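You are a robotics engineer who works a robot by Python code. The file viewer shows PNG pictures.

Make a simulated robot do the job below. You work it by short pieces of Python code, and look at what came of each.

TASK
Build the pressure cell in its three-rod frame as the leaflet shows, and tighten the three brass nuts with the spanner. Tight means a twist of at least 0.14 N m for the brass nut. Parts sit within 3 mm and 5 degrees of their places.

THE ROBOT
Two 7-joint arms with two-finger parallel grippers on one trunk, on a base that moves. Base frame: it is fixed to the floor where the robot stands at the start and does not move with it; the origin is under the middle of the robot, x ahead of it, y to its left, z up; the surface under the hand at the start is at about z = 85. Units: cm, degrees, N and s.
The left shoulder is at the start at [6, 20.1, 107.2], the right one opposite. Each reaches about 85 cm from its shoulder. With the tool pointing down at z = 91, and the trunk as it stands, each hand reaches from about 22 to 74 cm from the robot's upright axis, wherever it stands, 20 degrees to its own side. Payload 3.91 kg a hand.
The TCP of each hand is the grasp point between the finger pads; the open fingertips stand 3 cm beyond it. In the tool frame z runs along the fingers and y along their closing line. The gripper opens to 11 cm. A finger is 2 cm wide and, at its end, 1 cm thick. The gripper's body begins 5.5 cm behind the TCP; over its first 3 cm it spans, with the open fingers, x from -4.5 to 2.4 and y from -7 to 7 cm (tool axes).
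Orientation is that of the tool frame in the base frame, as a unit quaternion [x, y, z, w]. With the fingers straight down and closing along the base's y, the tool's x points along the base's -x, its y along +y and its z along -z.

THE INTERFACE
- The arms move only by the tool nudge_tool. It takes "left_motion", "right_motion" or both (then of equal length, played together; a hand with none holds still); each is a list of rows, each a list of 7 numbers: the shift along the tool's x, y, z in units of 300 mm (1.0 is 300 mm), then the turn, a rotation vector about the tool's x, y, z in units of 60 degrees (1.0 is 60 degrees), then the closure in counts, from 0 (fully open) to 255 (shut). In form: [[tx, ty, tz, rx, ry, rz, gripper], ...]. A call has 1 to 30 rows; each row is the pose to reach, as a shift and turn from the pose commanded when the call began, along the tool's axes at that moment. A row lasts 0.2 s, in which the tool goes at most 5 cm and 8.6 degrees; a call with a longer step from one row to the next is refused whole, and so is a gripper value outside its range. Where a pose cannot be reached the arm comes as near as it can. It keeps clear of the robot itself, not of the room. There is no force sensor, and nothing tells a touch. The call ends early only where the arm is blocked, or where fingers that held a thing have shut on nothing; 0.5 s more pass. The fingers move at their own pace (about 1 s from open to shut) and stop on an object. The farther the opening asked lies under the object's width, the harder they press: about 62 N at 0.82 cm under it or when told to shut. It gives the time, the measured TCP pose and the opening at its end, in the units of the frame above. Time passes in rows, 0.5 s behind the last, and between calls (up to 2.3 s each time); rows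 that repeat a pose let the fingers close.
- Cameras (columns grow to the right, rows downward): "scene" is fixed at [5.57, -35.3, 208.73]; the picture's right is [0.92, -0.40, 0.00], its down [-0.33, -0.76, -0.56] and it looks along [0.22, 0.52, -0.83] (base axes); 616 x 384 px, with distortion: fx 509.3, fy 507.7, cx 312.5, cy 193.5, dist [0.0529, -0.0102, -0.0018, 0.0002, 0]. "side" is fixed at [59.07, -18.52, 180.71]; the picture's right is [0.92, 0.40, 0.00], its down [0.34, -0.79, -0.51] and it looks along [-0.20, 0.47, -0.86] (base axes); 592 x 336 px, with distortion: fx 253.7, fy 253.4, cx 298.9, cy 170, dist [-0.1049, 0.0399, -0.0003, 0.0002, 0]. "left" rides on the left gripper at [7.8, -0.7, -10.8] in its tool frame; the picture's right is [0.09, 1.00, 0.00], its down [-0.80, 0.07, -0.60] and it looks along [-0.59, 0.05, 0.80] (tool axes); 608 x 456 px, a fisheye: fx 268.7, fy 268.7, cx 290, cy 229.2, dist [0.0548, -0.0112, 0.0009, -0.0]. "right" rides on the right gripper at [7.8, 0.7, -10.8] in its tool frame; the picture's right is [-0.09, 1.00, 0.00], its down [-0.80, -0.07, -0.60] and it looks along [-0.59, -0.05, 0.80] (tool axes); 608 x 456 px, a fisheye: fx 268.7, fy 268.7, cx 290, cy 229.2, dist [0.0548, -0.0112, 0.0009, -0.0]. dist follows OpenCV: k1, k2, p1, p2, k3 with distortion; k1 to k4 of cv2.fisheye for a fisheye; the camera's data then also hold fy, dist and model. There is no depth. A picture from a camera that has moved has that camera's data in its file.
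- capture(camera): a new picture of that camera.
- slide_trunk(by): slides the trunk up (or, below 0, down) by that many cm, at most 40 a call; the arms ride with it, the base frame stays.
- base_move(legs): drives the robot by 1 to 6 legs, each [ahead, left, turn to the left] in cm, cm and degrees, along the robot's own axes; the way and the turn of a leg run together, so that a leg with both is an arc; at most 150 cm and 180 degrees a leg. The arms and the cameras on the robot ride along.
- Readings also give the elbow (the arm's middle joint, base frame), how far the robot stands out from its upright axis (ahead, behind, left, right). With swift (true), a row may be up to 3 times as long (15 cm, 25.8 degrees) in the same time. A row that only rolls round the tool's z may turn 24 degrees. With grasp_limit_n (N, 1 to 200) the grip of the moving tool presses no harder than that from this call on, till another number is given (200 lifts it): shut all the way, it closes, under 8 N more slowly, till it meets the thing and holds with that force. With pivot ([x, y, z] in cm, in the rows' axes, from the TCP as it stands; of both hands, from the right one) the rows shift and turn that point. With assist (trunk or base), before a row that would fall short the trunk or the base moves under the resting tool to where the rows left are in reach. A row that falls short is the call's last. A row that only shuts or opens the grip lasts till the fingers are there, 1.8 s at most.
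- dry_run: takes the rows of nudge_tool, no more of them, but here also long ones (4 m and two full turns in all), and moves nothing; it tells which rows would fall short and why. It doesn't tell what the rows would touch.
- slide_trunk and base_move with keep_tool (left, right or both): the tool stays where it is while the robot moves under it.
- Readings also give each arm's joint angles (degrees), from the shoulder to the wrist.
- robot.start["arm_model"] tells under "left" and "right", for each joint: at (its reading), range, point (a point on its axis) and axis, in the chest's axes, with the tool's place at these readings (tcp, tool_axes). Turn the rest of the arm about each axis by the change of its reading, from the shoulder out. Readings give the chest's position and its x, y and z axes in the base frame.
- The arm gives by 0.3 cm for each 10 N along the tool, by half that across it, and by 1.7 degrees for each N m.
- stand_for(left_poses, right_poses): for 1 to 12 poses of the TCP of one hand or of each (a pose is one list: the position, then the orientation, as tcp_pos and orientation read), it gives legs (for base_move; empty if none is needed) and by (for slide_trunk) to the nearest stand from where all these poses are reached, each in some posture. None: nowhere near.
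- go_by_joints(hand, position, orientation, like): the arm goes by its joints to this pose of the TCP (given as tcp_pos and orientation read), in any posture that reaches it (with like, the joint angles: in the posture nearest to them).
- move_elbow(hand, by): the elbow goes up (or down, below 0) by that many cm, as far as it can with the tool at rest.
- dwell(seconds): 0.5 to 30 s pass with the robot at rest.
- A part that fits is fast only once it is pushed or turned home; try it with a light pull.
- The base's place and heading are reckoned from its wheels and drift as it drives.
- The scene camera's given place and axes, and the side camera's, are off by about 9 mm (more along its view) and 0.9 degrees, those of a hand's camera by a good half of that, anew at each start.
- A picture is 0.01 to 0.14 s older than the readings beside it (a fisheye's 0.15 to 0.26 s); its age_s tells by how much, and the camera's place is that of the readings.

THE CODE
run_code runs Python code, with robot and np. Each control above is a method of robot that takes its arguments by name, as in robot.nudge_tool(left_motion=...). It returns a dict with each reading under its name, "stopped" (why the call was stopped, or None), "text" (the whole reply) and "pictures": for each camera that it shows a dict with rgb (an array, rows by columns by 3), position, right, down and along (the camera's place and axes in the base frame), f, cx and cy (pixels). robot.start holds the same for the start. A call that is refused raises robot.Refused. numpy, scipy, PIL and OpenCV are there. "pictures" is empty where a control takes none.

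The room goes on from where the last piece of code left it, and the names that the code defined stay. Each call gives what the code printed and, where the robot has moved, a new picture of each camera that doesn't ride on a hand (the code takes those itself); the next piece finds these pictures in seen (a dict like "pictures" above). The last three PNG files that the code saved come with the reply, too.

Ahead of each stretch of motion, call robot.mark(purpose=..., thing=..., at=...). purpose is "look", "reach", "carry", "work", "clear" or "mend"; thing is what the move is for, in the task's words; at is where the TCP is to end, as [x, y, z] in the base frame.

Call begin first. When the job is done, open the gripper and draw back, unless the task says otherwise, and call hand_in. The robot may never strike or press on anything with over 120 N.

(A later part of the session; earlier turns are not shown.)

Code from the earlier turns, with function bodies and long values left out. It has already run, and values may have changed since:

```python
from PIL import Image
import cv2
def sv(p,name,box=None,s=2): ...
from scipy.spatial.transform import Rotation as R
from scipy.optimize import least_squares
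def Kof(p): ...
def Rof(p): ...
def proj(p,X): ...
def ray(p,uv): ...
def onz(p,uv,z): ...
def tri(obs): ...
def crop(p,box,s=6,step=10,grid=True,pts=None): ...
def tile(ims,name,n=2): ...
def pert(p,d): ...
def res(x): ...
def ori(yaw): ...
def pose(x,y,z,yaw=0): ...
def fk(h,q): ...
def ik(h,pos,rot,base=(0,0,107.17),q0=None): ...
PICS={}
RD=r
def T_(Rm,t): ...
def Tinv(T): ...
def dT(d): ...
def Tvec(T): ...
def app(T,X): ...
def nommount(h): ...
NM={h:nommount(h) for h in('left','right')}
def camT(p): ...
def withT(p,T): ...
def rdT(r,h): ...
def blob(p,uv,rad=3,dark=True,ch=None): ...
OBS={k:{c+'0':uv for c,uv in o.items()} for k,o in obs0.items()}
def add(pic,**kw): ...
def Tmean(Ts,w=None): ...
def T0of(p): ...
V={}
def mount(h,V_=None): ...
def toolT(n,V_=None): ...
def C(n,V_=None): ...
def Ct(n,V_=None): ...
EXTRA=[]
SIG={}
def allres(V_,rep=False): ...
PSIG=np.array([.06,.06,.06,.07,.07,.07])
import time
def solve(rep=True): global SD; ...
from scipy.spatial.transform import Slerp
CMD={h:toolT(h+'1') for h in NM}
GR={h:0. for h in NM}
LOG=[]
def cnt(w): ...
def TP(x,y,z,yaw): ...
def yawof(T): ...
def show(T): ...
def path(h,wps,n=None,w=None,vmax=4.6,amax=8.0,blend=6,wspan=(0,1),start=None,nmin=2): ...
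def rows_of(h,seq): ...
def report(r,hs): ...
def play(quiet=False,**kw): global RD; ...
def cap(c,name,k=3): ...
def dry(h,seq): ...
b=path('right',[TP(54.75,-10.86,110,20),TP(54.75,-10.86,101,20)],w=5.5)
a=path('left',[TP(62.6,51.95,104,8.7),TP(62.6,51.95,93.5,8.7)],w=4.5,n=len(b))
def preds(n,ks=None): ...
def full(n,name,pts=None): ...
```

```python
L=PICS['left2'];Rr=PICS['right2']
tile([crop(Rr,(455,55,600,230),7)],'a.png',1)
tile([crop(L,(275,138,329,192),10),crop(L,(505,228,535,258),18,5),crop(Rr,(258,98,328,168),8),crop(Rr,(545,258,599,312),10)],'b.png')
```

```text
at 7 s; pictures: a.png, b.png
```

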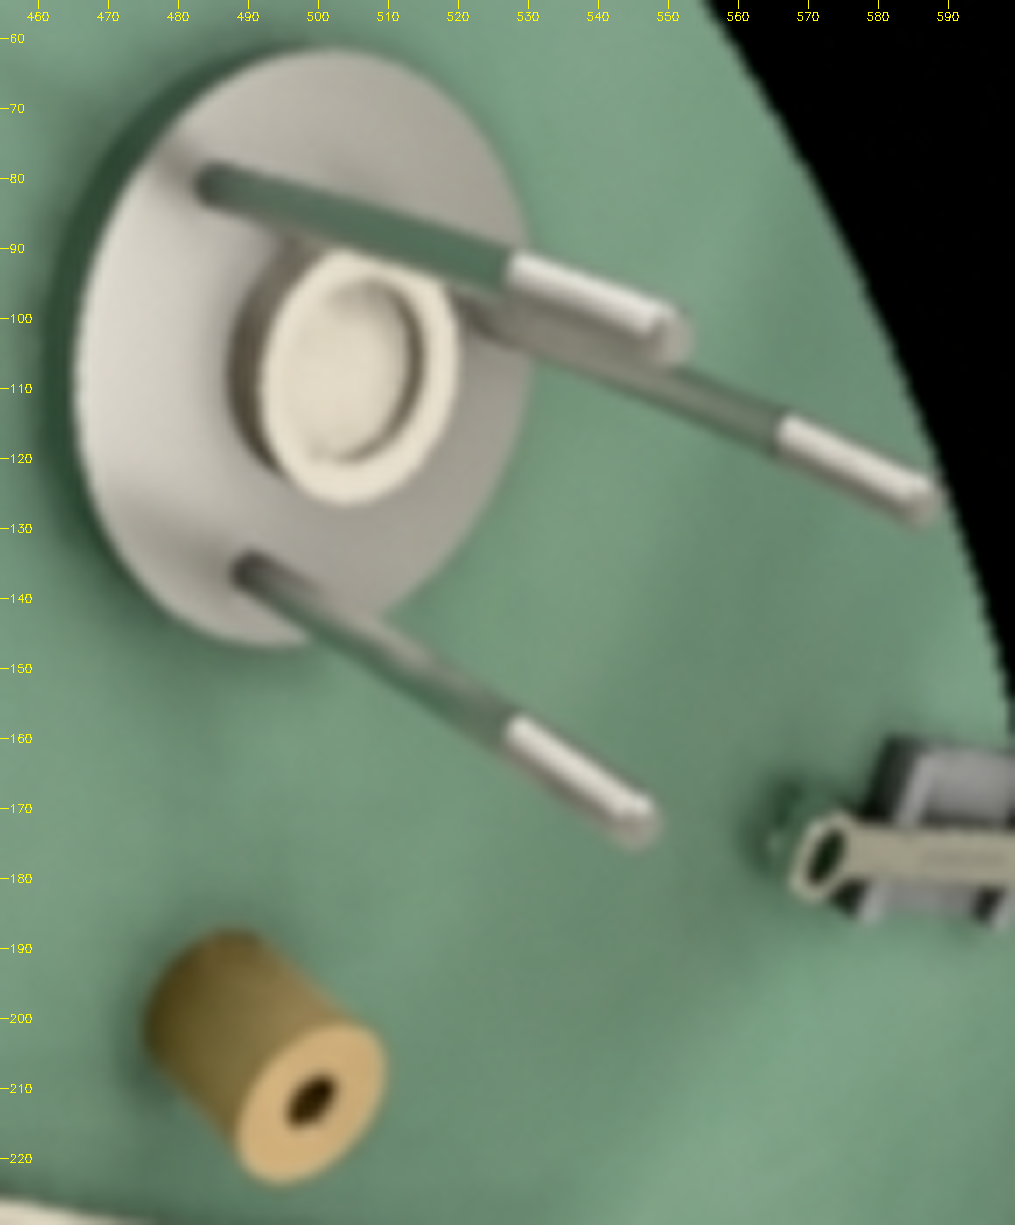

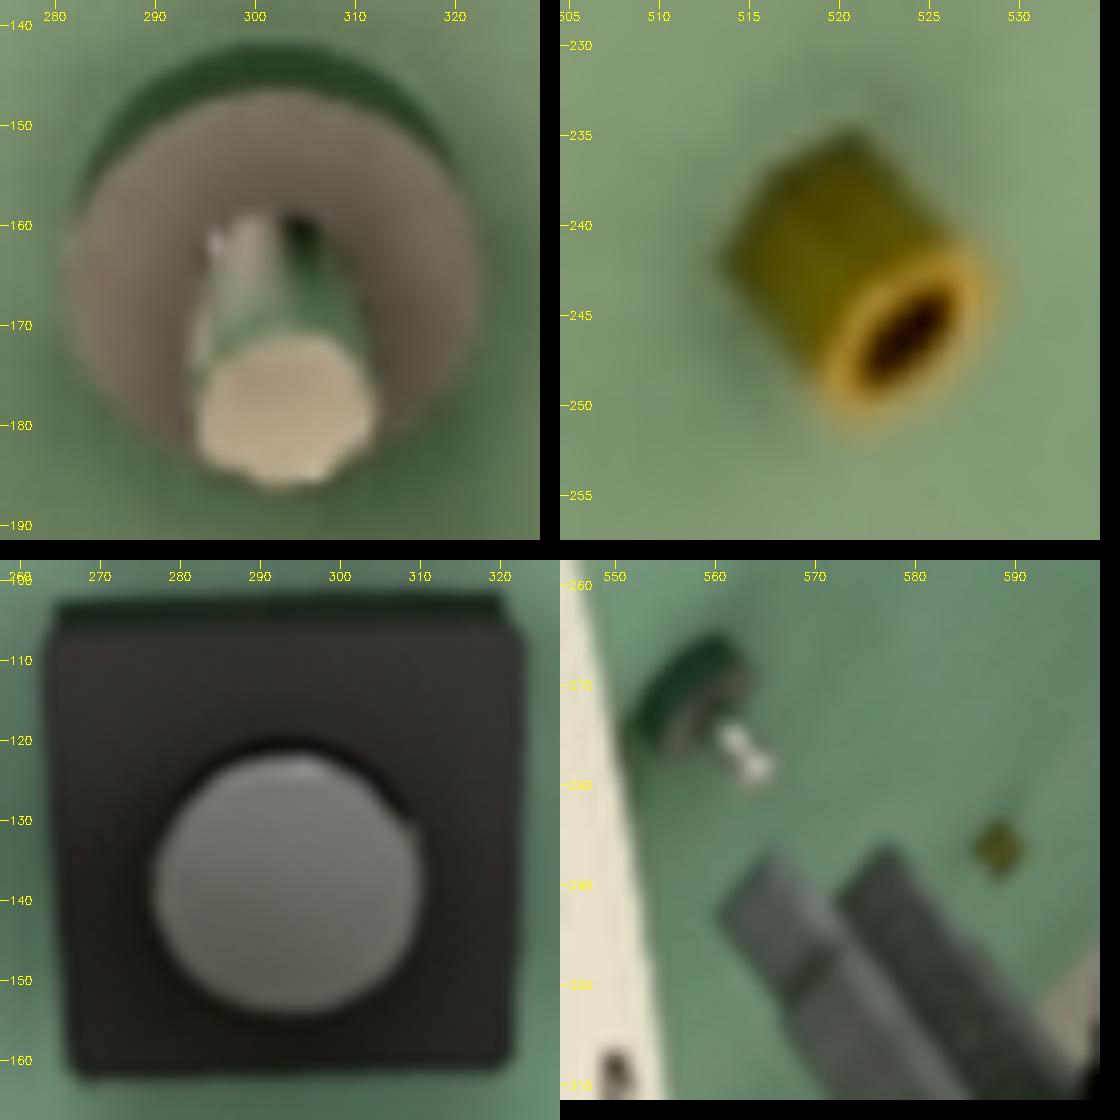

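```python
add('left2',LPtop=(303.1,178.8),N3=(523.7,246.4))
add('right2',cell=blob(Rr,(499,211.8),5),R1t=(550,103),R2t=(586.2,126.3),R3t=(545.7,172),R1b=(485.2,81),R3b=(490.4,136.2),ring=(572.6,176.8),UPtop=(293.4,138),LPtop=(564.3,278.6),blkA=(320.3,101.5),blkC=(266,162.8))
solve()
def pv(*ks):
    for k in ks or V:
        if k[:2]!='p_':print(k,V[k].round(2),SD[k].round(2))
pv()
def circ(c,r,a0=0,a1=360,n=48,T=None):
    a=np.radians(np.linspace(a0,a1,n,endpoint=(a1-a0)<360));X=np.array(c,float)+r*np.c_[np.cos(a),np.sin(a),0*a]
    return X if T is None else app(T,X)
def samp(img,uv):
    uv=np.asarray(uv,np.float32);return cv2.remap(np.asarray(img,np.float32),uv[...,0],uv[...,1],cv2.INTER_CUBIC)
def edges(cam,X,Xo,win=2.5,thr=4,sign=0,vec=None):
    u=proj(cam,X);o=proj(cam,Xo)-u;t=np.gradient(u,axis=0);nn=np.c_[t[:,1],-t[:,0]];nn/=np.linalg.norm(nn,axis=1)[:,None]
    nn*=np.sign((nn*o).sum(1))[:,None]
    s=np.arange(-win-.75,win+.76,.125);pr=samp(cam['rgb'],u[:,None]+nn[:,None]*s[None,:,None])
    d=(pr[:,12:]-pr[:,:-12])/1.5;ss=s[6:-6]
    g=d@np.array(vec,float) if vec is not None else (np.linalg.norm(d,axis=2)/1.7 if sign==0 else sign*d.mean(2))
    i=g.argmax(1);ok=(g.max(1)>thr)&(i>0)&(i<len(ss)-1)
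    w=np.clip(g-.6*g.max(1)[:,None],0,None)*(np.abs(ss[None]-ss[i][:,None])<1.6)+1e-9
    return (u+nn*((w*ss).sum(1)/w.sum(1))[:,None])[ok]
def fitcirc(views,c,r,fixz=False,fixr=False,fixxy=False,win=2.5,it=2,**kw):
    x=np.r_[c,r].astype(float);free=[i for i in range(4) if not((i==2 and fixz)or(i==3 and fixr)or(i<2 and fixxy))]
    views=[v if isinstance(v,tuple) else (v,0,360) for v in views]
    views=[(C(v) if isinstance(v,str) else v,a,b) for v,a,b in views]
    for k in range(it):
        E=[edges(cm,circ(x[:3],x[3],a,b),circ(x[:3],x[3]+.1,a,b),win if k==0 else min(win,1.8),**kw) for cm,a,b in views]
        def f(y):
            z=x.copy();z[free]=y;o=[]
            for (cm,_,_),e in zip(views,E):
                if len(e)<2: continue
                X=onz(cm,e,z[2]);d=X-z[:3];d/=np.linalg.norm(d,axis=1)[:,None];Y=z[:3]+d*z[3]
                u=proj(cm,Y);t=proj(cm,Y+.01*np.cross([0,0,1],d))-u;t/=np.linalg.norm(t,axis=1)[:,None]
                o+=list((e-u)[:,0]*t[:,1]-(e-u)[:,1]*t[:,0])
            return np.array(o)
        s=least_squares(f,x[free],loss='cauchy',f_scale=.3);x[free]=s.x
    global LASTE;LASTE=E
    return x,round(float(np.median(np.abs(s.fun))),2),len(s.fun)
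def pf(n,o): print(n,o[0].round(3),o[1:]);return o[0]
F=np.mean([V[k] for k in('R1b','R2b','R3b')],0)
vs=['right0','right1','right2','left0']
BP=pf('base',fitcirc(vs+['scene1'],F,5))
SO=pf('seat outer',fitcirc(vs,[BP[0],BP[1],BP[2]+.8],2.0,sign=-1))
SI=pf('seat inner',fitcirc([('right2',30,170),('right0',-40,70),('left0',-120,-20)],SO[:3],1.45,fixz=True,fixxy=True,sign=1))
SF=pf('seat floor',fitcirc([('right2',50,150)],SO[:3]-[0,0,.4],SI[3],fixr=True,fixxy=True,sign=-1))
LP=pf('LP head',fitcirc(['left2','left0','right1','left1'],V['LPtop']-[0,0,2],1.45,vec=(-1,1,0),thr=2))
UP=pf('UP head',fitcirc(['right2','right0','scene0','left0'],V['UPtop'],1.45,sign=-1))
CE=pf('cell',fitcirc(['right2','right0','scene0','left0'],V['cell'],1.6,sign=-1))
PL=pf('plate',fitcirc(['left0','left1','right0','right1'],np.mean([V[k] for k in('hA','hB','hC')],0),5,vec=(-1,.5,0)))
print('LP bottom',fitcirc([('left2',130,240)],LP[:3]-[0,0,1],LP[3],fixr=True,fixxy=True,sign=1))
print('cell bottom',fitcirc([('right2',190,320),('left0',70,200)],CE[:3]-[0,0,3.5],CE[3],fixr=True,fixxy=True,vec=(0,1,1)))
print('cell bore',fitcirc(['right2','left0'],CE[:3],.5,fixz=True,fixxy=True,sign=1))
```

```text
left0 {} rms 0.14 [-0.04 -0.03 -0.04  0.01 -0.03 -0.02]
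right0 {} rms 0.21 [ 0.04  0.03  0.01 -0.06 -0.04 -0.02]
scene0 {'R1t': [0.4, -1.0]} rms 0.24 [0.]
side0 {} rms 0.14 [0.]
left1 {} rms 0.18 [ 0.02 -0.06 -0.06  0.03 -0.    0.05]
right2 {} rms 0.17 [-0.07 -0.04  0.06  0.06 -0.02  0.05]
right1 {'R3t': [-0.4, 0.8]} rms 0.23 [ 0.03  0.11 -0.06  0.    0.02  0.  ]
left2 {} rms 0.13 [ 0.03 -0.04  0.07  0.07  0.02 -0.05]
left pad [[-0.1, 0.3], [0.1, 0.3], [0.3, 0.2], [0.0, -0.7]] [0.01 0.02] scr [[0.0, -0.1], [-0.0, -0.1], [0.0, 0.1], [0.0, 0.1]] mount [-0.54 -0.54  0.05 -0.25 -0.66 -0.52]
right pad [[-0.2, -0.2], [0.2, 0.0], [0.2, -0.2], [0.2, -0.1]] [ 0.05  0.04 -0.01] scr [[-0.0, 0.1], [-0.0, 0.0], [-0.1, -0.0], [0.0, -0.0]] mount [ 0.11  0.31 -0.29 -0.22  0.44  0.02]
chi 0.74
m_left [ 0.29 -0.72  0.32  0.82 -0.33 -0.02] [0.03 0.01 0.06 0.05 0.1  0.05]
m_right [-0.14  0.21 -0.45 -0.35 -0.25 -0.25] [0.03 0.01 0.06 0.04 0.09 0.05]
f_scene [-0.84  0.43  0.2  -1.03 -0.06  0.56] [0.37 0.36 0.22 0.13 0.14 0.09]
f_side [-0.14  0.06  1.41  0.34  0.24  0.5 ] [0.5  0.45 0.27 0.23 0.27 0.18]
ep [-0.43  0.57 -0.38] [0.08 0.09 0.07]
pad [0.96 2.99 0.   5.5 ] [0.01 0.05 0.02 0.01]
scr [ 2.39 -6.3   2.46  4.49] [0.06 0.07 0.02 0.04]
cell [54.84 17.05 88.45] [0.06 0.05 0.09]
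hA [38.92 59.25 88.71] [0.06 0.05 0.09]
hB [42.3  64.88 88.7 ] [0.06 0.05 0.09]
hC [45.5  59.12 88.71] [0.06 0.05 0.09]
N1 [31.1  76.16 85.98] [0.06 0.06 0.09]
N2 [30.69 85.06 85.98] [0.07 0.07 0.09]
N3 [63.92 78.56 85.98] [0.08 0.07 0.09]
ring [45.15 30.64 86.7 ] [0.07 0.06 0.1 ]
R1t [42.13  7.03 95.4 ] [0.06 0.06 0.08]
R2t [41.14 13.55 95.41] [0.06 0.07 0.08]
R3t [47.22 11.18 95.39] [0.06 0.06 0.08]
R1b [42.11  7.06 86.1 ] [0.07 0.06 0.09]
R2b [41.13 13.54 86.1 ] [0.07 0.07 0.09]
R3b [47.27 11.16 86.1 ] [0.07 0.06 0.09]
LPtop [62.3  51.97 88.  ] [0.07 0.05 0.11]
UPtop [ 54.46 -10.54  88.47] [0.08 0.06 0.14]
blkA [51.04 -8.67 84.99] [0.07 0.06 0.13]
blkC [ 57.94 -12.38  87.43] [0.09 0.07 0.14]
base [43.507 10.568 86.036  5.015] (0.1, 227)
seat outer [43.506 10.559 87.071  2.128] (0.11, 179)
seat inner [43.506 10.559 87.071  1.462] (0.28, 135)
seat floor [43.506 10.559 86.536  1.462] (0.04, 48)
LP head [62.232 51.933 86.093  1.494] (0.14, 166)
UP head [ 54.493 -10.524  88.531   1.511] (0.15, 191)
cell [54.871 17.068 88.503  1.717] (0.08, 192)
plate [42.253 61.094 88.705  5.013] (0.13, 192)
LP bottom (array([62.23193919, 51.93335074, 85.03554479,  1.49374858]), 0.07, 48)
cell bottom (array([54.87115349, 17.06828838, 84.96229804,  1.71716266]), 0.08, 96)
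cell bore (array([54.87115349, 17.06828838, 88.50289899,  0.5457974 ]), 0.24, 96)
at 7 s; pictures: none, as the robot has not moved
```

```python
OFF={}
for h in NM:
    T=toolT(h+'2');OFF[h]=T[:3,3]-CMD[h][:3,3];print(h,show(T),OFF[h].round(2))
def TG(h,x,y,z,yaw): return TP(*(np.array([x,y,z])-OFF[h]),yaw)
def grip(h,w): return [(CMD[h],cnt(w))]
t=TG('left',62.26,51.95,89.6,8.7)
robot.mark(purpose='reach',thing='lower piston of the pressure cell',at=[62.26,51.95,89.6])
r=play(left=path('left',[t],w=2.8,vmax=1.5)+[(t,255)],grasp_limit_n=25)
cap('left','left3');full('left3','l.png')
```

```text
left [62.71, 51.96, 93.49, 8.53, 0.01, 0.2] [ 0.11  0.01 -0.01]
right [54.87, -11.08, 101.08, 20.15, -0.02, 0.04] [ 0.12 -0.22  0.08]
left cmd [62.15, 51.94, 89.61, 8.7, 0.0, 0.0] rd [62.0, 51.94, 89.78, 8.38, -0.03, 0.46] d [-0.15  0.    0.17] w 1.11 q [-1.6, 54.3, 4.9, 70.4, -28.2, 60.2, 28.5]
t 9.3 stopped None chest [3.08, 34.89, 107.23]
at 9 s; pictures: scene, side, l.png
```

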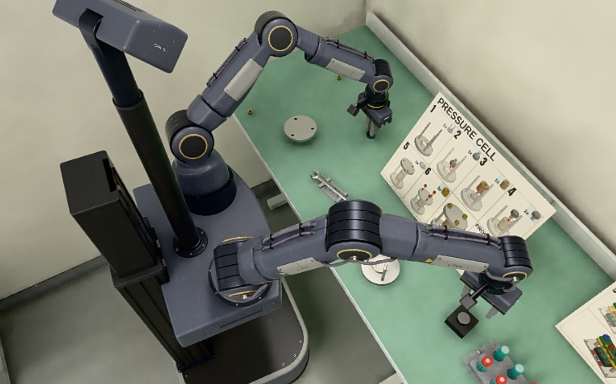

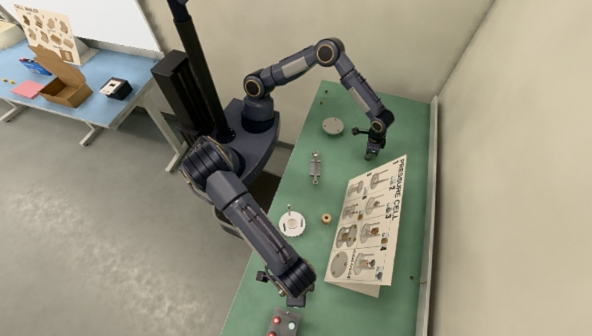

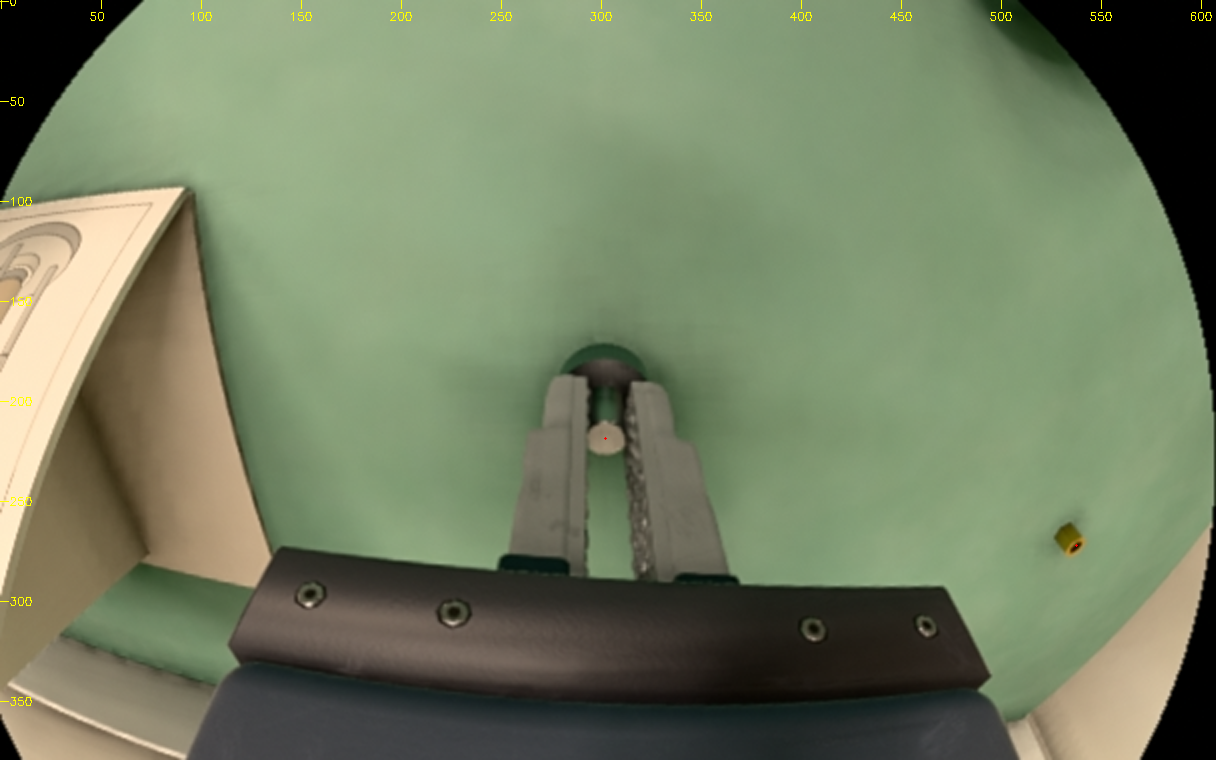

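```python
add('left3',N3=blob(PICS['left3'],(537.5,273),3))
FX,FY=43.506,10.56
robot.mark(purpose='carry',thing='lower piston of the pressure cell',at=[FX,FY,91.2])
a=path('left',[TG('left',62,51.95,98,8.7),TG('left',49,40,105,8.7),TG('left',FX,FY,106,8.9),TG('left',FX,FY,93.0,8.9)])
print(len(a));dry('left',a)
r=play(left=a)
cap('left','left4');cap('right','right4');full('left4','l.png');full('right4','r.png')
```

```text
18
every row is in reach
left cmd [43.4, 10.55, 93.01, 8.9, 0.0, 0.0] rd [43.11, 10.43, 92.94, 8.38, -0.03, 0.46] d [-0.29 -0.12 -0.07] w 1.11 q [-46.9, 71.4, 10.9, 59.4, -24.6, 68.3, 73.6]
t 13.4 stopped None chest [2.99, 34.72, 107.15]
at 13 s; pictures: scene, side, l.png, r.png
```

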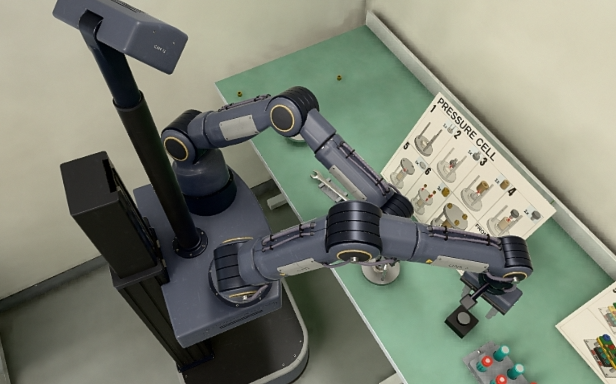

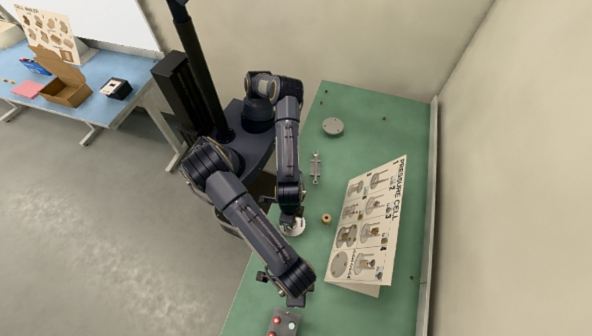

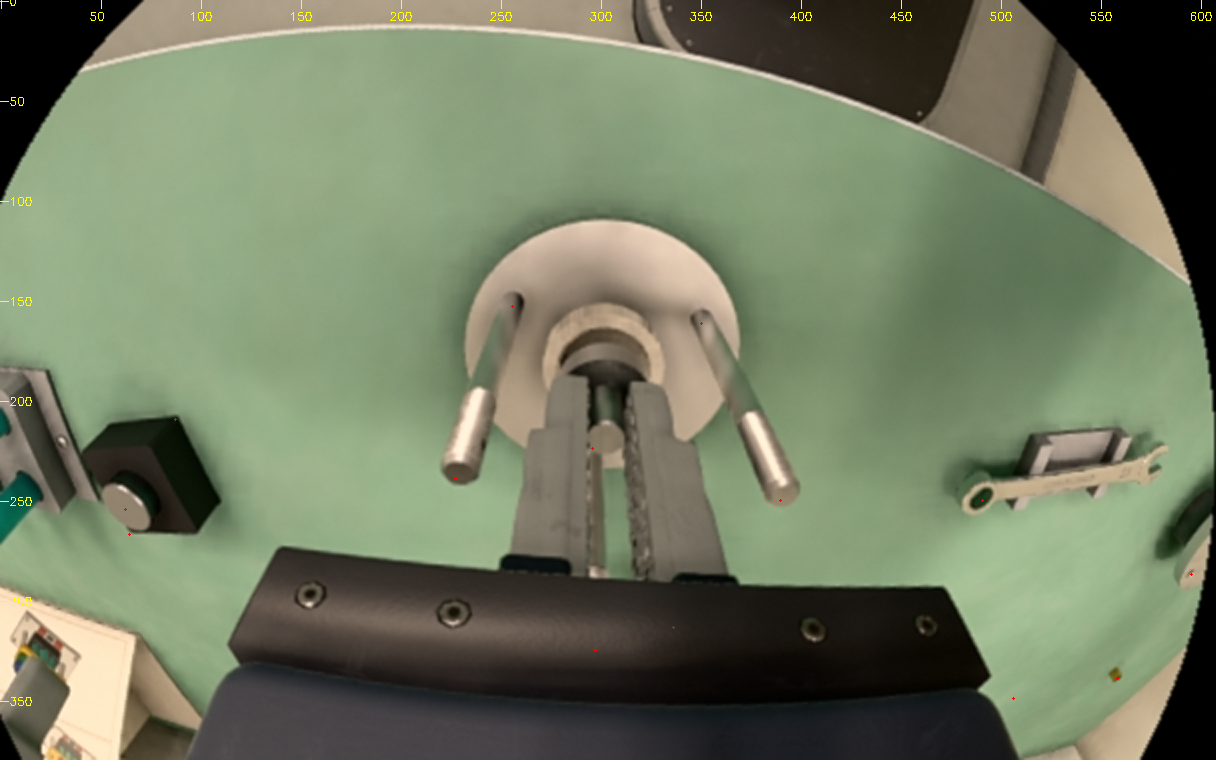

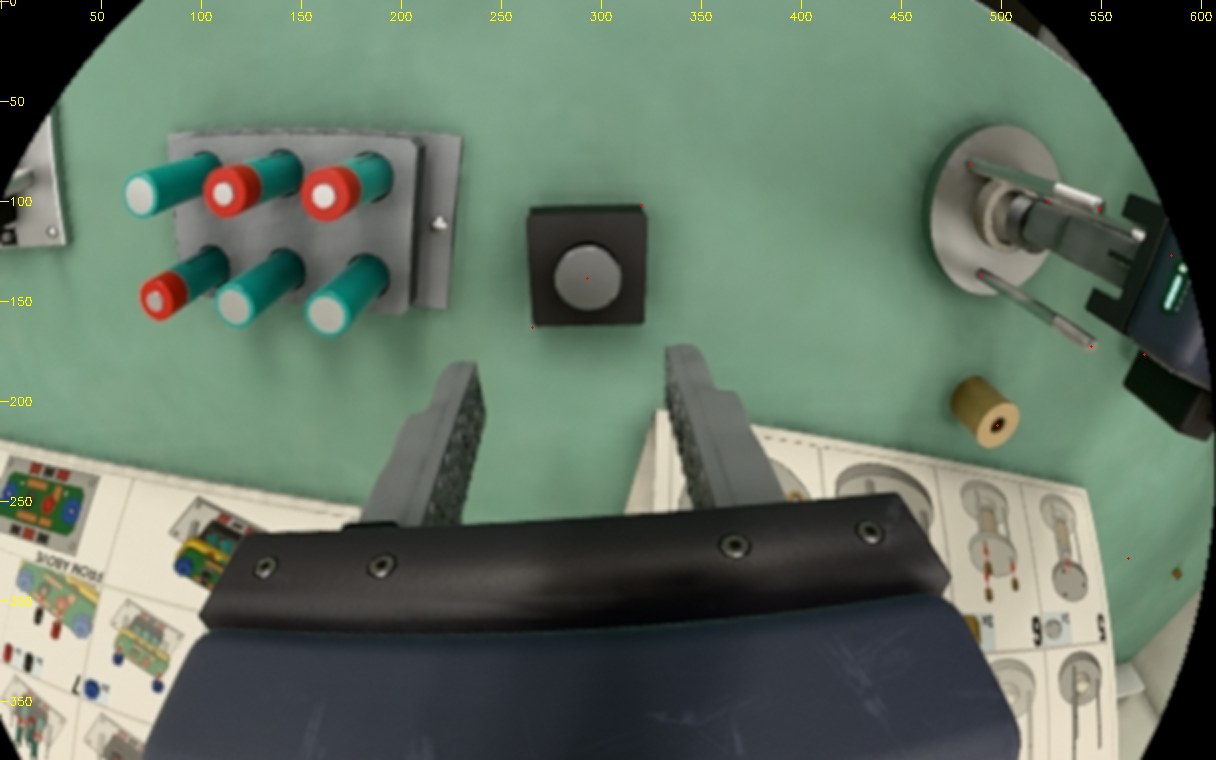

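```python
L=PICS['left4'];Rr=PICS['right4']
tile([crop(L,(212,100,408,262),6)],'a.png',1)
tile([crop(Rr,(455,55,600,185),8)],'b.png',1)
tile([crop(L,(470,200,600,270),9),crop(L,(0,200,130,275),9)],'c.png',1)
```

```text
at 13 s; pictures: a.png, b.png, c.png
```

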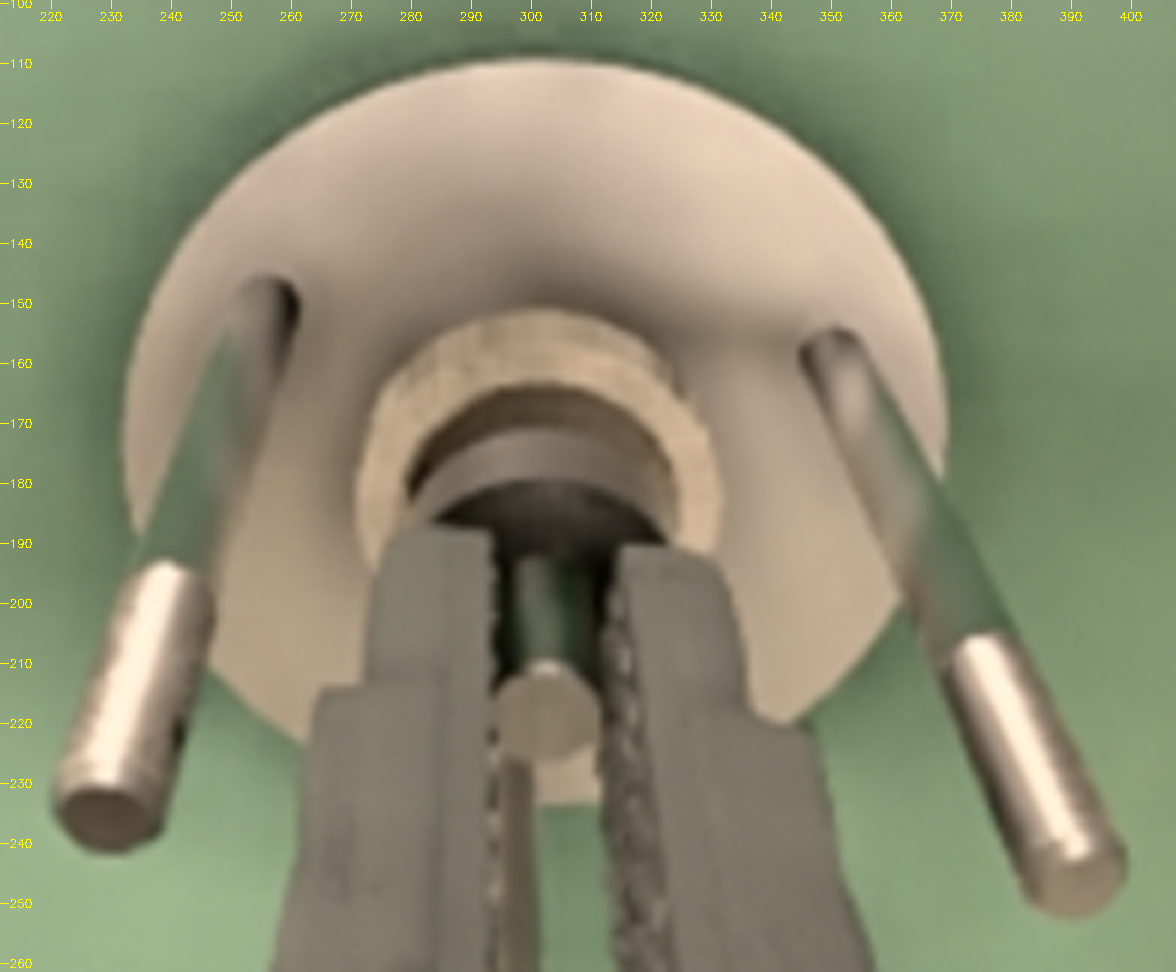

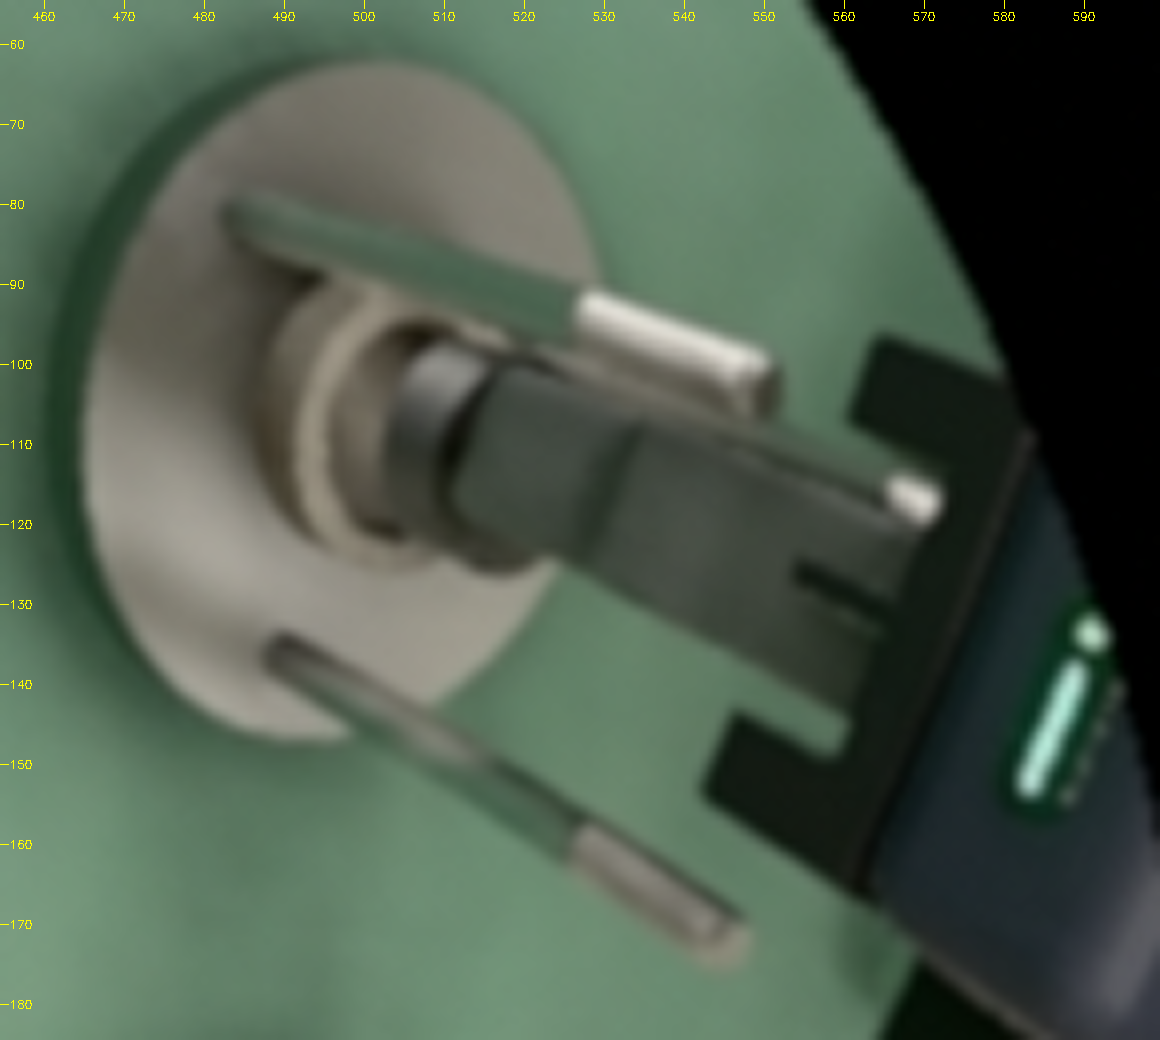

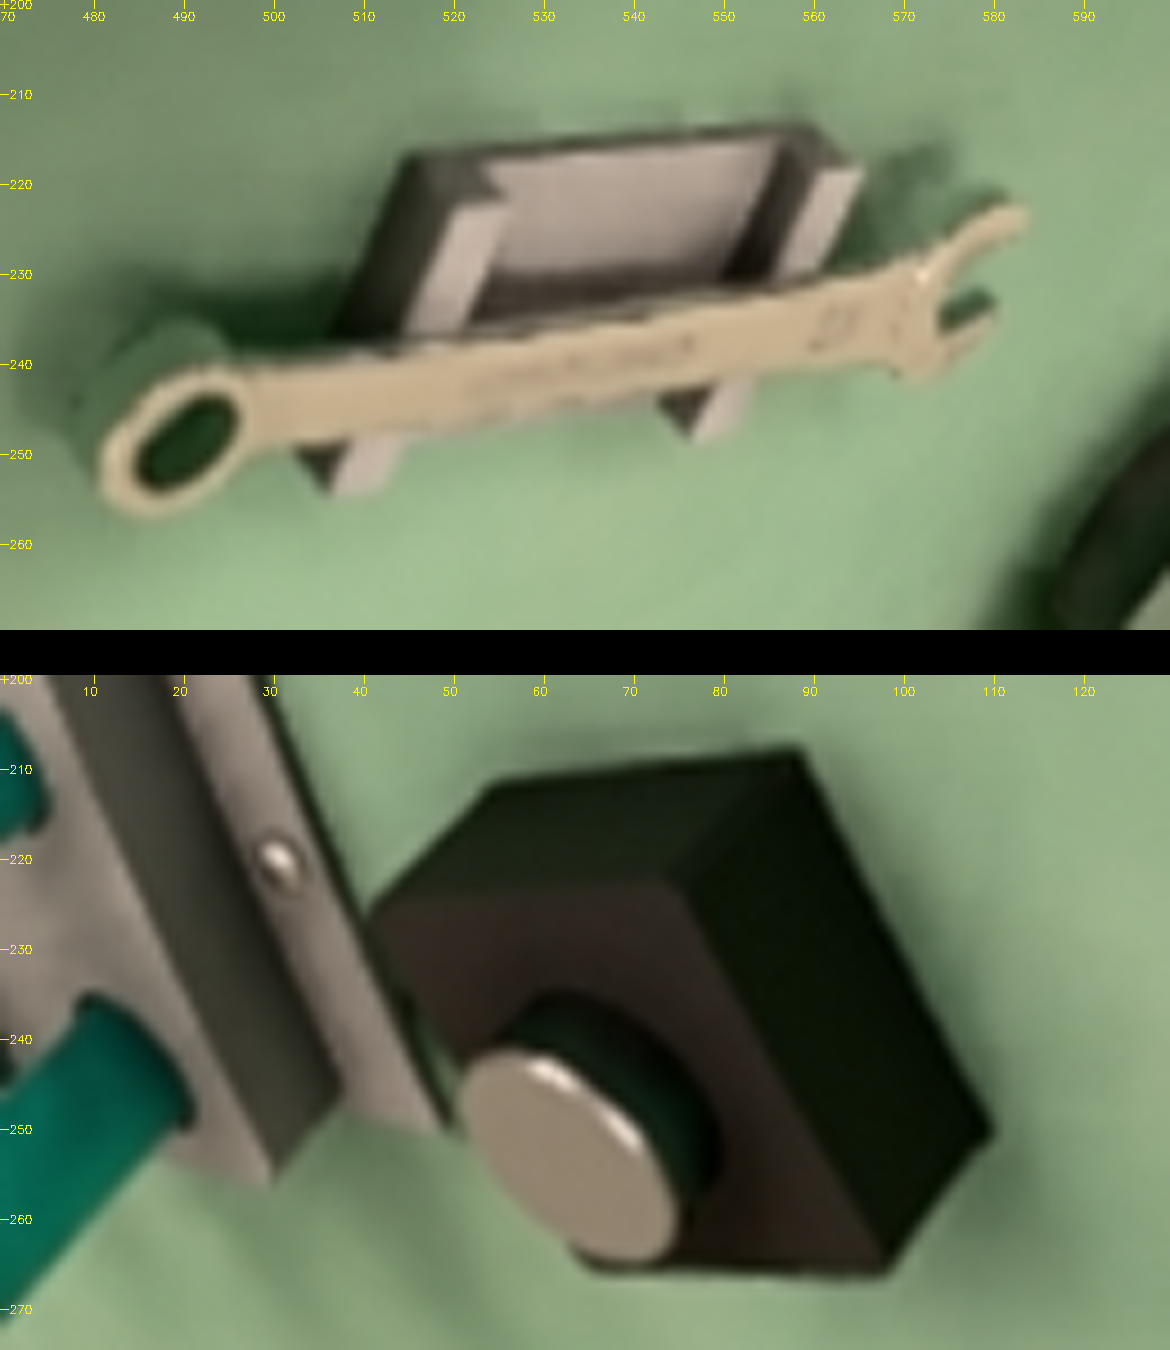

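```python
add('left4',R1t=(229.8,236.2),R2t=(390.8,247),R1b=(256.4,150.0),R2b=(350.1,158.5),ring=(490.3,248.7),UPtop=(62.6,252.9),blkA=(88.8,207.1))
SIG.update({('R1t','left4'):.6,('R2t','left4'):.6,('R1b','left4'):.7,('R2b','left4'):.7,('ring','left4'):1})
add('right4',cell=blob(Rr,(499,211.8),5),R1t=(549.7,103.3),R3t=(545.3,172.4),R3b=(490.3,136.3))
CE_={}
def cres(cm,e,z):
    X=onz(cm,e,z[2]);d=X-z[:3];d/=np.linalg.norm(d,axis=1)[:,None];Y=z[:3]+d*z[3]
    u=proj(cm,Y);t=proj(cm,Y+.01*np.cross([0,0,1],d))-u;t/=np.linalg.norm(t,axis=1)[:,None]
    return (e-u)[:,0]*t[:,1]-(e-u)[:,1]*t[:,0]
def addc(k,n,a=0,b=360,win=2.5,fixr=True,**kw):
    o=fitcirc([(n,a,b)],V[k][:3],V[k][3],fixz=True,fixr=fixr and (b-a)<200,win=win,**kw);e=LASTE[0]
    rr=np.abs(cres(C(n),e,o[0]));e=e[rr<.4];CE_[(k,n)]=e[::2];print(k,n,o[0].round(2),len(e))
def circ_extra(V_):
    r=[];cc={}
    for (k,n),e in CE_.items():
        if n not in cc: cc[n]=C(n,V_)
        r+=list(cres(cc[n],e,V_[k])/.4)
    return r
def frame_extra(V_):
    x,y,a,rr=V_['fr'];r=[]
    for i,k in enumerate(['R3','R2','R1']):
        p=np.array([x+rr*np.cos(np.radians(a+120*i)),y+rr*np.sin(np.radians(a+120*i))])
        r+=list((V_[k+'t'][:2]-p)/.01)+list((V_[k+'b'][:2]-p)/.01)
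    r+=list((V_['BP'][:2]-[x,y])/.005)+list((V_['SO'][:2]-[x,y])/.005)
    return r
solve(False)
V.update(BP=BP.copy(),SO=SO.copy(),UP=UP.copy(),CE=CE.copy(),PL=PL.copy(),fr=np.array([FX,FY,9,3.8]))
for n in['right0','right1','right2','left0','right4','left4']: addc('BP',n,win=3,vec=(-1,.7,0),thr=3)
for n in['right0','right2','left0']: addc('SO',n,sign=-1)
for n in['right0','right2','right4','left4']: addc('UP',n,sign=-1)
for n in['right0','right2','right4','left0']: addc('CE',n,sign=-1)
EXTRA[:]=[circ_extra,frame_extra]
t=time.time();solve();print(time.time()-t);pv('fr','BP','SO','UP','CE','R1t','m_left','m_right')
print(show(toolT('left4')),show(CMD['left']))
SI=pf('seat inner',fitcirc([('left4',115,260)],V['SO'][:3],1.55,fixz=True,fixxy=True,sign=1))
SI2=pf('seat inner free',fitcirc([('left4',115,260),('right4',230,350)],V['SO'][:3],SI[3],fixz=True,sign=1))
T=toolT('left4')
print('pin top',onz(C('left4'),(302.6,218.6),T[2,3]-1.62), 'tool axis',app(T,[0,0,1.62]),app(T,[0,0,4.62]))
H=pf('head bottom',fitcirc([('left4',140,240),('right4',225,345)],app(T,[0,0,4.62]),1.5,fixr=True))
pts=lambda n:np.vstack([proj(C(n),circ(H[:3],1.5)),proj(C(n),circ(H[:3]+[0,0,1],1.5)),proj(C(n),circ(SI[:3],SI[3])),proj(C(n),circ(H[:3]+[0,0,3],.5,n=12))])
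bx=app(T,[(x,y,-5.5) for x in np.linspace(-4.5,2.4,8) for y in(-5.3,)])
tile([crop(L,(262,145,342,235),7,pts=pts('left4')),crop(Rr,(485,80,585,170),7,pts=np.vstack([pts('right4'),proj(C('right4'),bx)]))],'a.png')
```

```text
BP right0 [43.46 10.58 86.04  5.03] 45
BP right1 [43.46 10.62 86.04  5.03] 43
BP right2 [43.49 10.56 86.04  5.03] 43
BP left0 [43.44 10.6  86.04  5.02] 44
BP right4 [43.49 10.56 86.04  5.02] 39
BP left4 [43.45 10.57 86.04  4.99] 34
SO right0 [43.46 10.58 87.07  2.12] 48
SO right2 [43.47 10.54 87.07  2.13] 40
SO left0 [43.44 10.62 87.07  2.13] 40
UP right0 [ 54.39 -10.51  88.53   1.53] 40
UP right2 [ 54.46 -10.54  88.53   1.51] 39
UP right4 [ 54.45 -10.53  88.53   1.51] 42
UP left4 [ 54.39 -10.46  88.53   1.49] 36
CE right0 [54.83 17.06 88.5   1.72] 48
CE right2 [54.86 17.06 88.5   1.72] 48
CE right4 [54.84 17.05 88.5   1.73] 48
CE left0 [54.79 17.12 88.5   1.71] 48
left0 {} rms 0.18 [-0.04 -0.03 -0.02  0.   -0.03 -0.01]
right0 {} rms 0.21 [ 0.04  0.03  0.01 -0.08 -0.04 -0.03]
scene0 {'R1t': [0.3, -1.1]} rms 0.25 [0.]
side0 {} rms 0.14 [0.]
left1 {} rms 0.18 [ 0.03 -0.05 -0.06  0.01  0.    0.07]
right2 {} rms 0.14 [-0.04 -0.03  0.08  0.08  0.    0.08]
right4 {} rms 0.21 [-0.03 -0.    0.03  0.04  0.   -0.01]
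right1 {'R3t': [-0.5, 1.0]} rms 0.26 [ 0.02  0.12 -0.05 -0.05  0.02  0.  ]
left2 {} rms 0.12 [ 0.02 -0.03  0.08  0.07  0.02 -0.04]
left3 {} rms 0.03 [ 0.03  0.    0.03  0.02  0.01 -0.02]
left4 {'R1b': [-0.2, 1.0], 'R2b': [0.3, 0.9]} rms 0.44 [-0.03 -0.03 -0.11 -0.03 -0.03 -0.01]
left pad [[-0.1, 0.3], [0.1, 0.2], [0.3, 0.1], [0.0, -0.7]] [0.02 0.01] scr [[0.0, -0.1], [-0.0, -0.1], [0.0, 0.1], [-0.0, 0.1]] mount [-0.55 -0.54  0.05 -0.29 -0.63 -0.52]
right pad [[-0.2, -0.1], [0.2, 0.1], [0.1, -0.2], [0.2, -0.1]] [ 0.05  0.04 -0.02] scr [[0.0, 0.1], [-0.0, 0.0], [-0.1, -0.1], [0.0, -0.0]] mount [ 0.12  0.32 -0.29 -0.19  0.41  0.03]
chi 0.55
4.081875801086426
fr [43.48 10.59  8.66  3.79] [0.04 0.03 0.19 0.01]
BP [43.48 10.58 85.98  5.03] [0.04 0.03 0.08 0.01]
SO [43.48 10.59 87.    2.13] [0.04 0.03 0.08 0.01]
UP [ 54.47 -10.54  88.48   1.51] [0.05 0.04 0.08 0.01]
CE [54.87 17.08 88.44  1.72] [0.05 0.04 0.08 0.01]
R1t [42.1   7.06 95.38] [0.05 0.04 0.07]
m_left [ 0.29 -0.72  0.32  0.78 -0.36 -0.04] [0.03 0.01 0.06 0.04 0.08 0.05]
m_right [-0.14  0.21 -0.45 -0.33 -0.22 -0.22] [0.03 0.01 0.06 0.04 0.07 0.04]
[43.11, 10.44, 93.09, 8.49, -0.02, 0.43] [43.4, 10.55, 93.01, 8.9, 0.0, 0.0]
seat inner [43.481 10.585 87.004  1.635] (0.14, 48)
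seat inner free [43.454 10.59  87.004  1.613] (0.09, 96)
pin top [43.20987226 10.44813393 91.46878272] tool axis [43.11067771 10.45115093 91.46882769] [43.10986958 10.47348832 88.46891096]
head bottom [43.395 10.518 88.109  1.5  ] (0.11, 82)
at 13 s; pictures: a.png
```

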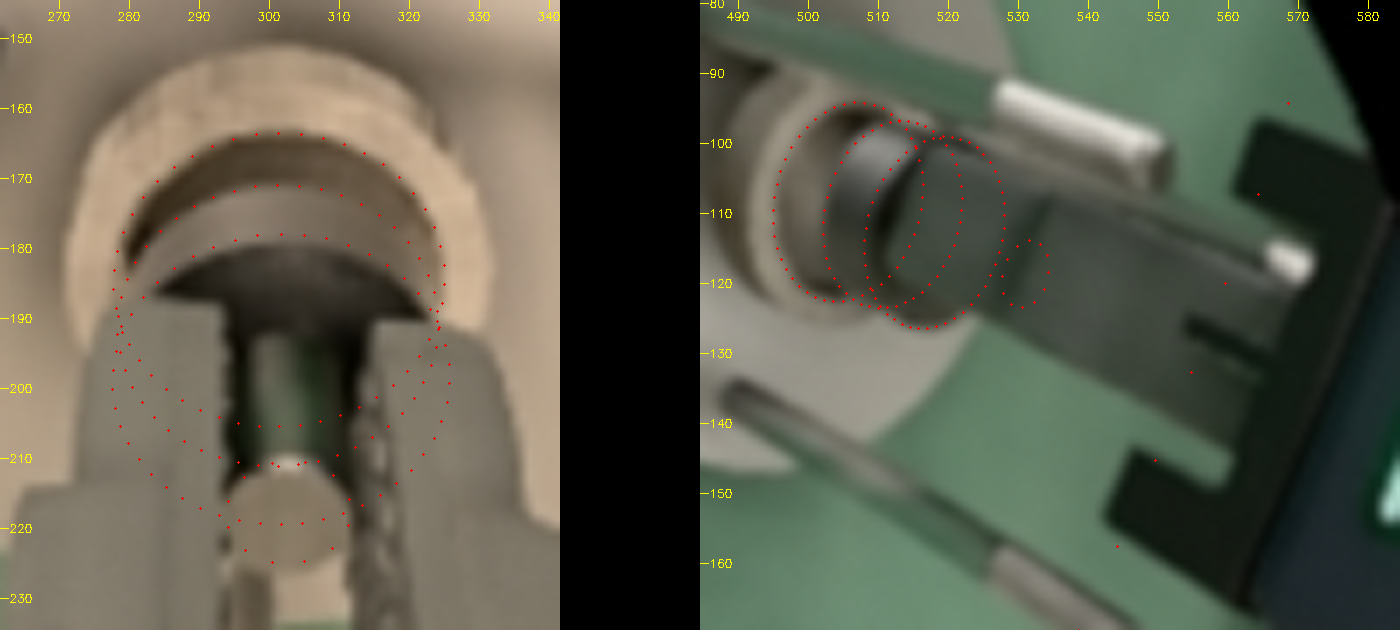

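```python
def anchor(n):
    h=PICS[n]['cam'];CMD[h]=toolT(n);OFF[h]=np.zeros(3);return CMD[h]
def shift(T,d): T=T.copy();T[:3,3]+=d;return T
print(show(toolT('left3')))
T=anchor('left4');anchor('right4')
r=play(left=path('left',[shift(T,[.12,.075,-.6]),shift(T,[.12,.075,-1.78])],vmax=.6,blend=.3))
cap('left','left5');cap('right','right5')
tile([crop(PICS['left5'],(255,150,349,245),7),crop(PICS['right5'],(475,75,575,170),7)],'a.png')
```

```text
[62.01, 51.94, 89.8, 8.48, -0.03, 0.36]
left cmd [43.23, 10.51, 91.31, 8.49, -0.02, 0.43] rd [43.09, 10.35, 91.52, 9.06, -0.24, 0.1] d [-0.14 -0.16  0.21] w 1.11 q [-46.6, 72.9, 10.5, 59.5, -24.6, 66.5, 73.9]
t 14.9 stopped None chest [2.94, 34.75, 107.15]
at 15 s; pictures: scene, side, a.png
```

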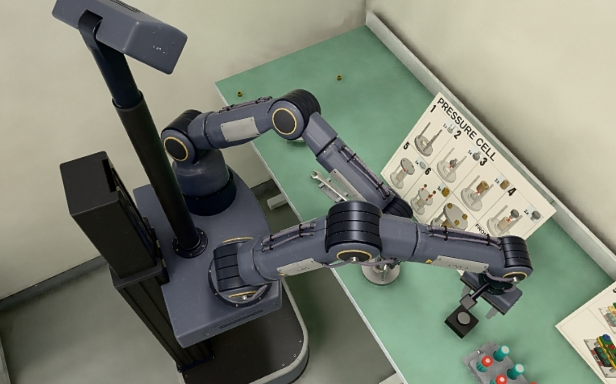

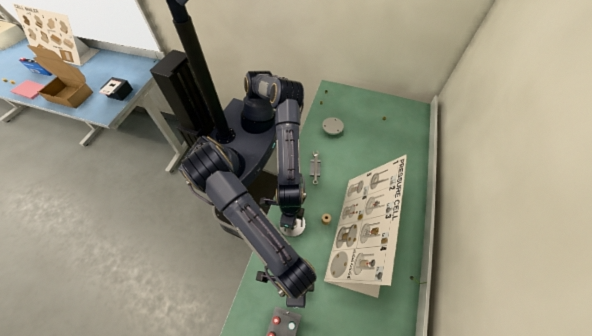

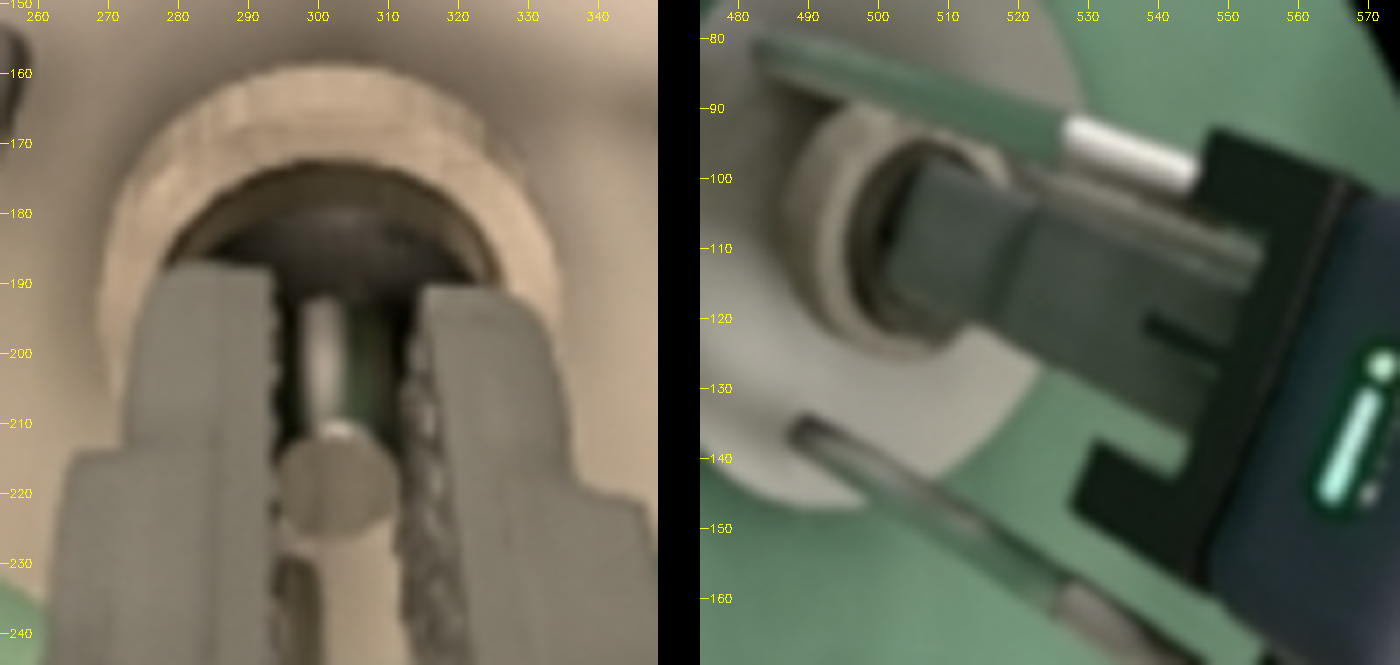

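```python
def locate(n,circs,pts=(),win=4,verbose=True,prior=None):
    V.setdefault('p_'+n,np.zeros(6));x=V['p_'+n].copy();prior=PSIG*1.3 if prior is None else prior
    for w in (win,2,1.5):
        V['p_'+n]=x;cm=C(n);E=[]
        for z,a,b,kw in circs: E.append(edges(cm,circ(z[:3],z[3],a,b),circ(z[:3],z[3]+.1,a,b),w,**kw))
        def f(y):
            V['p_'+n]=y;cm=C(n);r=[]
            for (z,a,b,kw),e in zip(circs,E):
                if len(e)>1: q=cres(cm,e,z)/.35;r+=list(np.sign(q)*np.sqrt(np.log1p(q*q)))
            for X,uv in pts: r+=list((proj(cm,X)[0]-uv)/.4)
            return np.r_[r,y/prior]
        s=least_squares(f,x,diff_step=None,method='lm');x=s.x
    V['p_'+n]=x;cm=C(n)
    if verbose: print(n,'pose',show(toolT(n)),'d',x.round(2),[(len(e),np.median(np.abs(cres(cm,e,c[0]))).round(2)) for c,e in zip(circs,E) if len(e)>1],[(proj(cm,X)[0]-uv).round(1).tolist() for X,uv in pts])
    PICS[n]['T0']=toolT(n);del V['p_'+n]
    return PICS[n]['T0']
cBP=lambda:(V['BP'],0,360,dict(vec=(-1,.7,0),thr=3))
locate('left5',[cBP(),(np.r_[V['SO'][:3],1.635],115,260,dict(sign=1)),(V['UP'],0,360,dict(sign=-1))])
locate('right5',[cBP(),(V['CE'],0,360,dict(sign=-1)),(V['UP'],0,360,dict(sign=-1))])
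T5=toolT('left5');Hn=app(T5@Tinv(toolT('left4')),H[:3]);print(Hn)
print(onz(C('left5'),(302.6,219),T5[2,3]-1.8))
pts=lambda n:np.vstack([proj(C(n),circ(Hn,1.5,n=30)),proj(C(n),circ(Hn+[0,0,1.2],1.5,n=30)),proj(C(n),app(T5,[(x,-1.55,z) for x in (-1,1) for z in (3,2,1,0,-1,-2,-3)]))])
tile([crop(PICS['left5'],(255,150,349,245),7,pts=pts('left5')),crop(PICS['right5'],(480,80,550,145),10,pts=pts('right5'))],'a.png')
```

```text
left5 pose [43.23, 10.49, 91.49, 8.64, -0.35, 0.4] d [-0.02  0.09 -0.06 -0.25  0.07  0.41] [(37, np.float64(0.1)), (48, np.float64(0.1)), (40, np.float64(0.25))] []
right5 pose [54.78, -11.11, 101.09, 20.18, -0.07, 0.07] d [-0.   -0.    0.02  0.03  0.01  0.03] [(40, np.float64(0.08)), (48, np.float64(0.07)), (48, np.float64(0.19))] []
[43.48252159 10.56637966 86.50414759]
[43.4595354  10.54202084 89.68531644]
at 15 s; pictures: a.png
```

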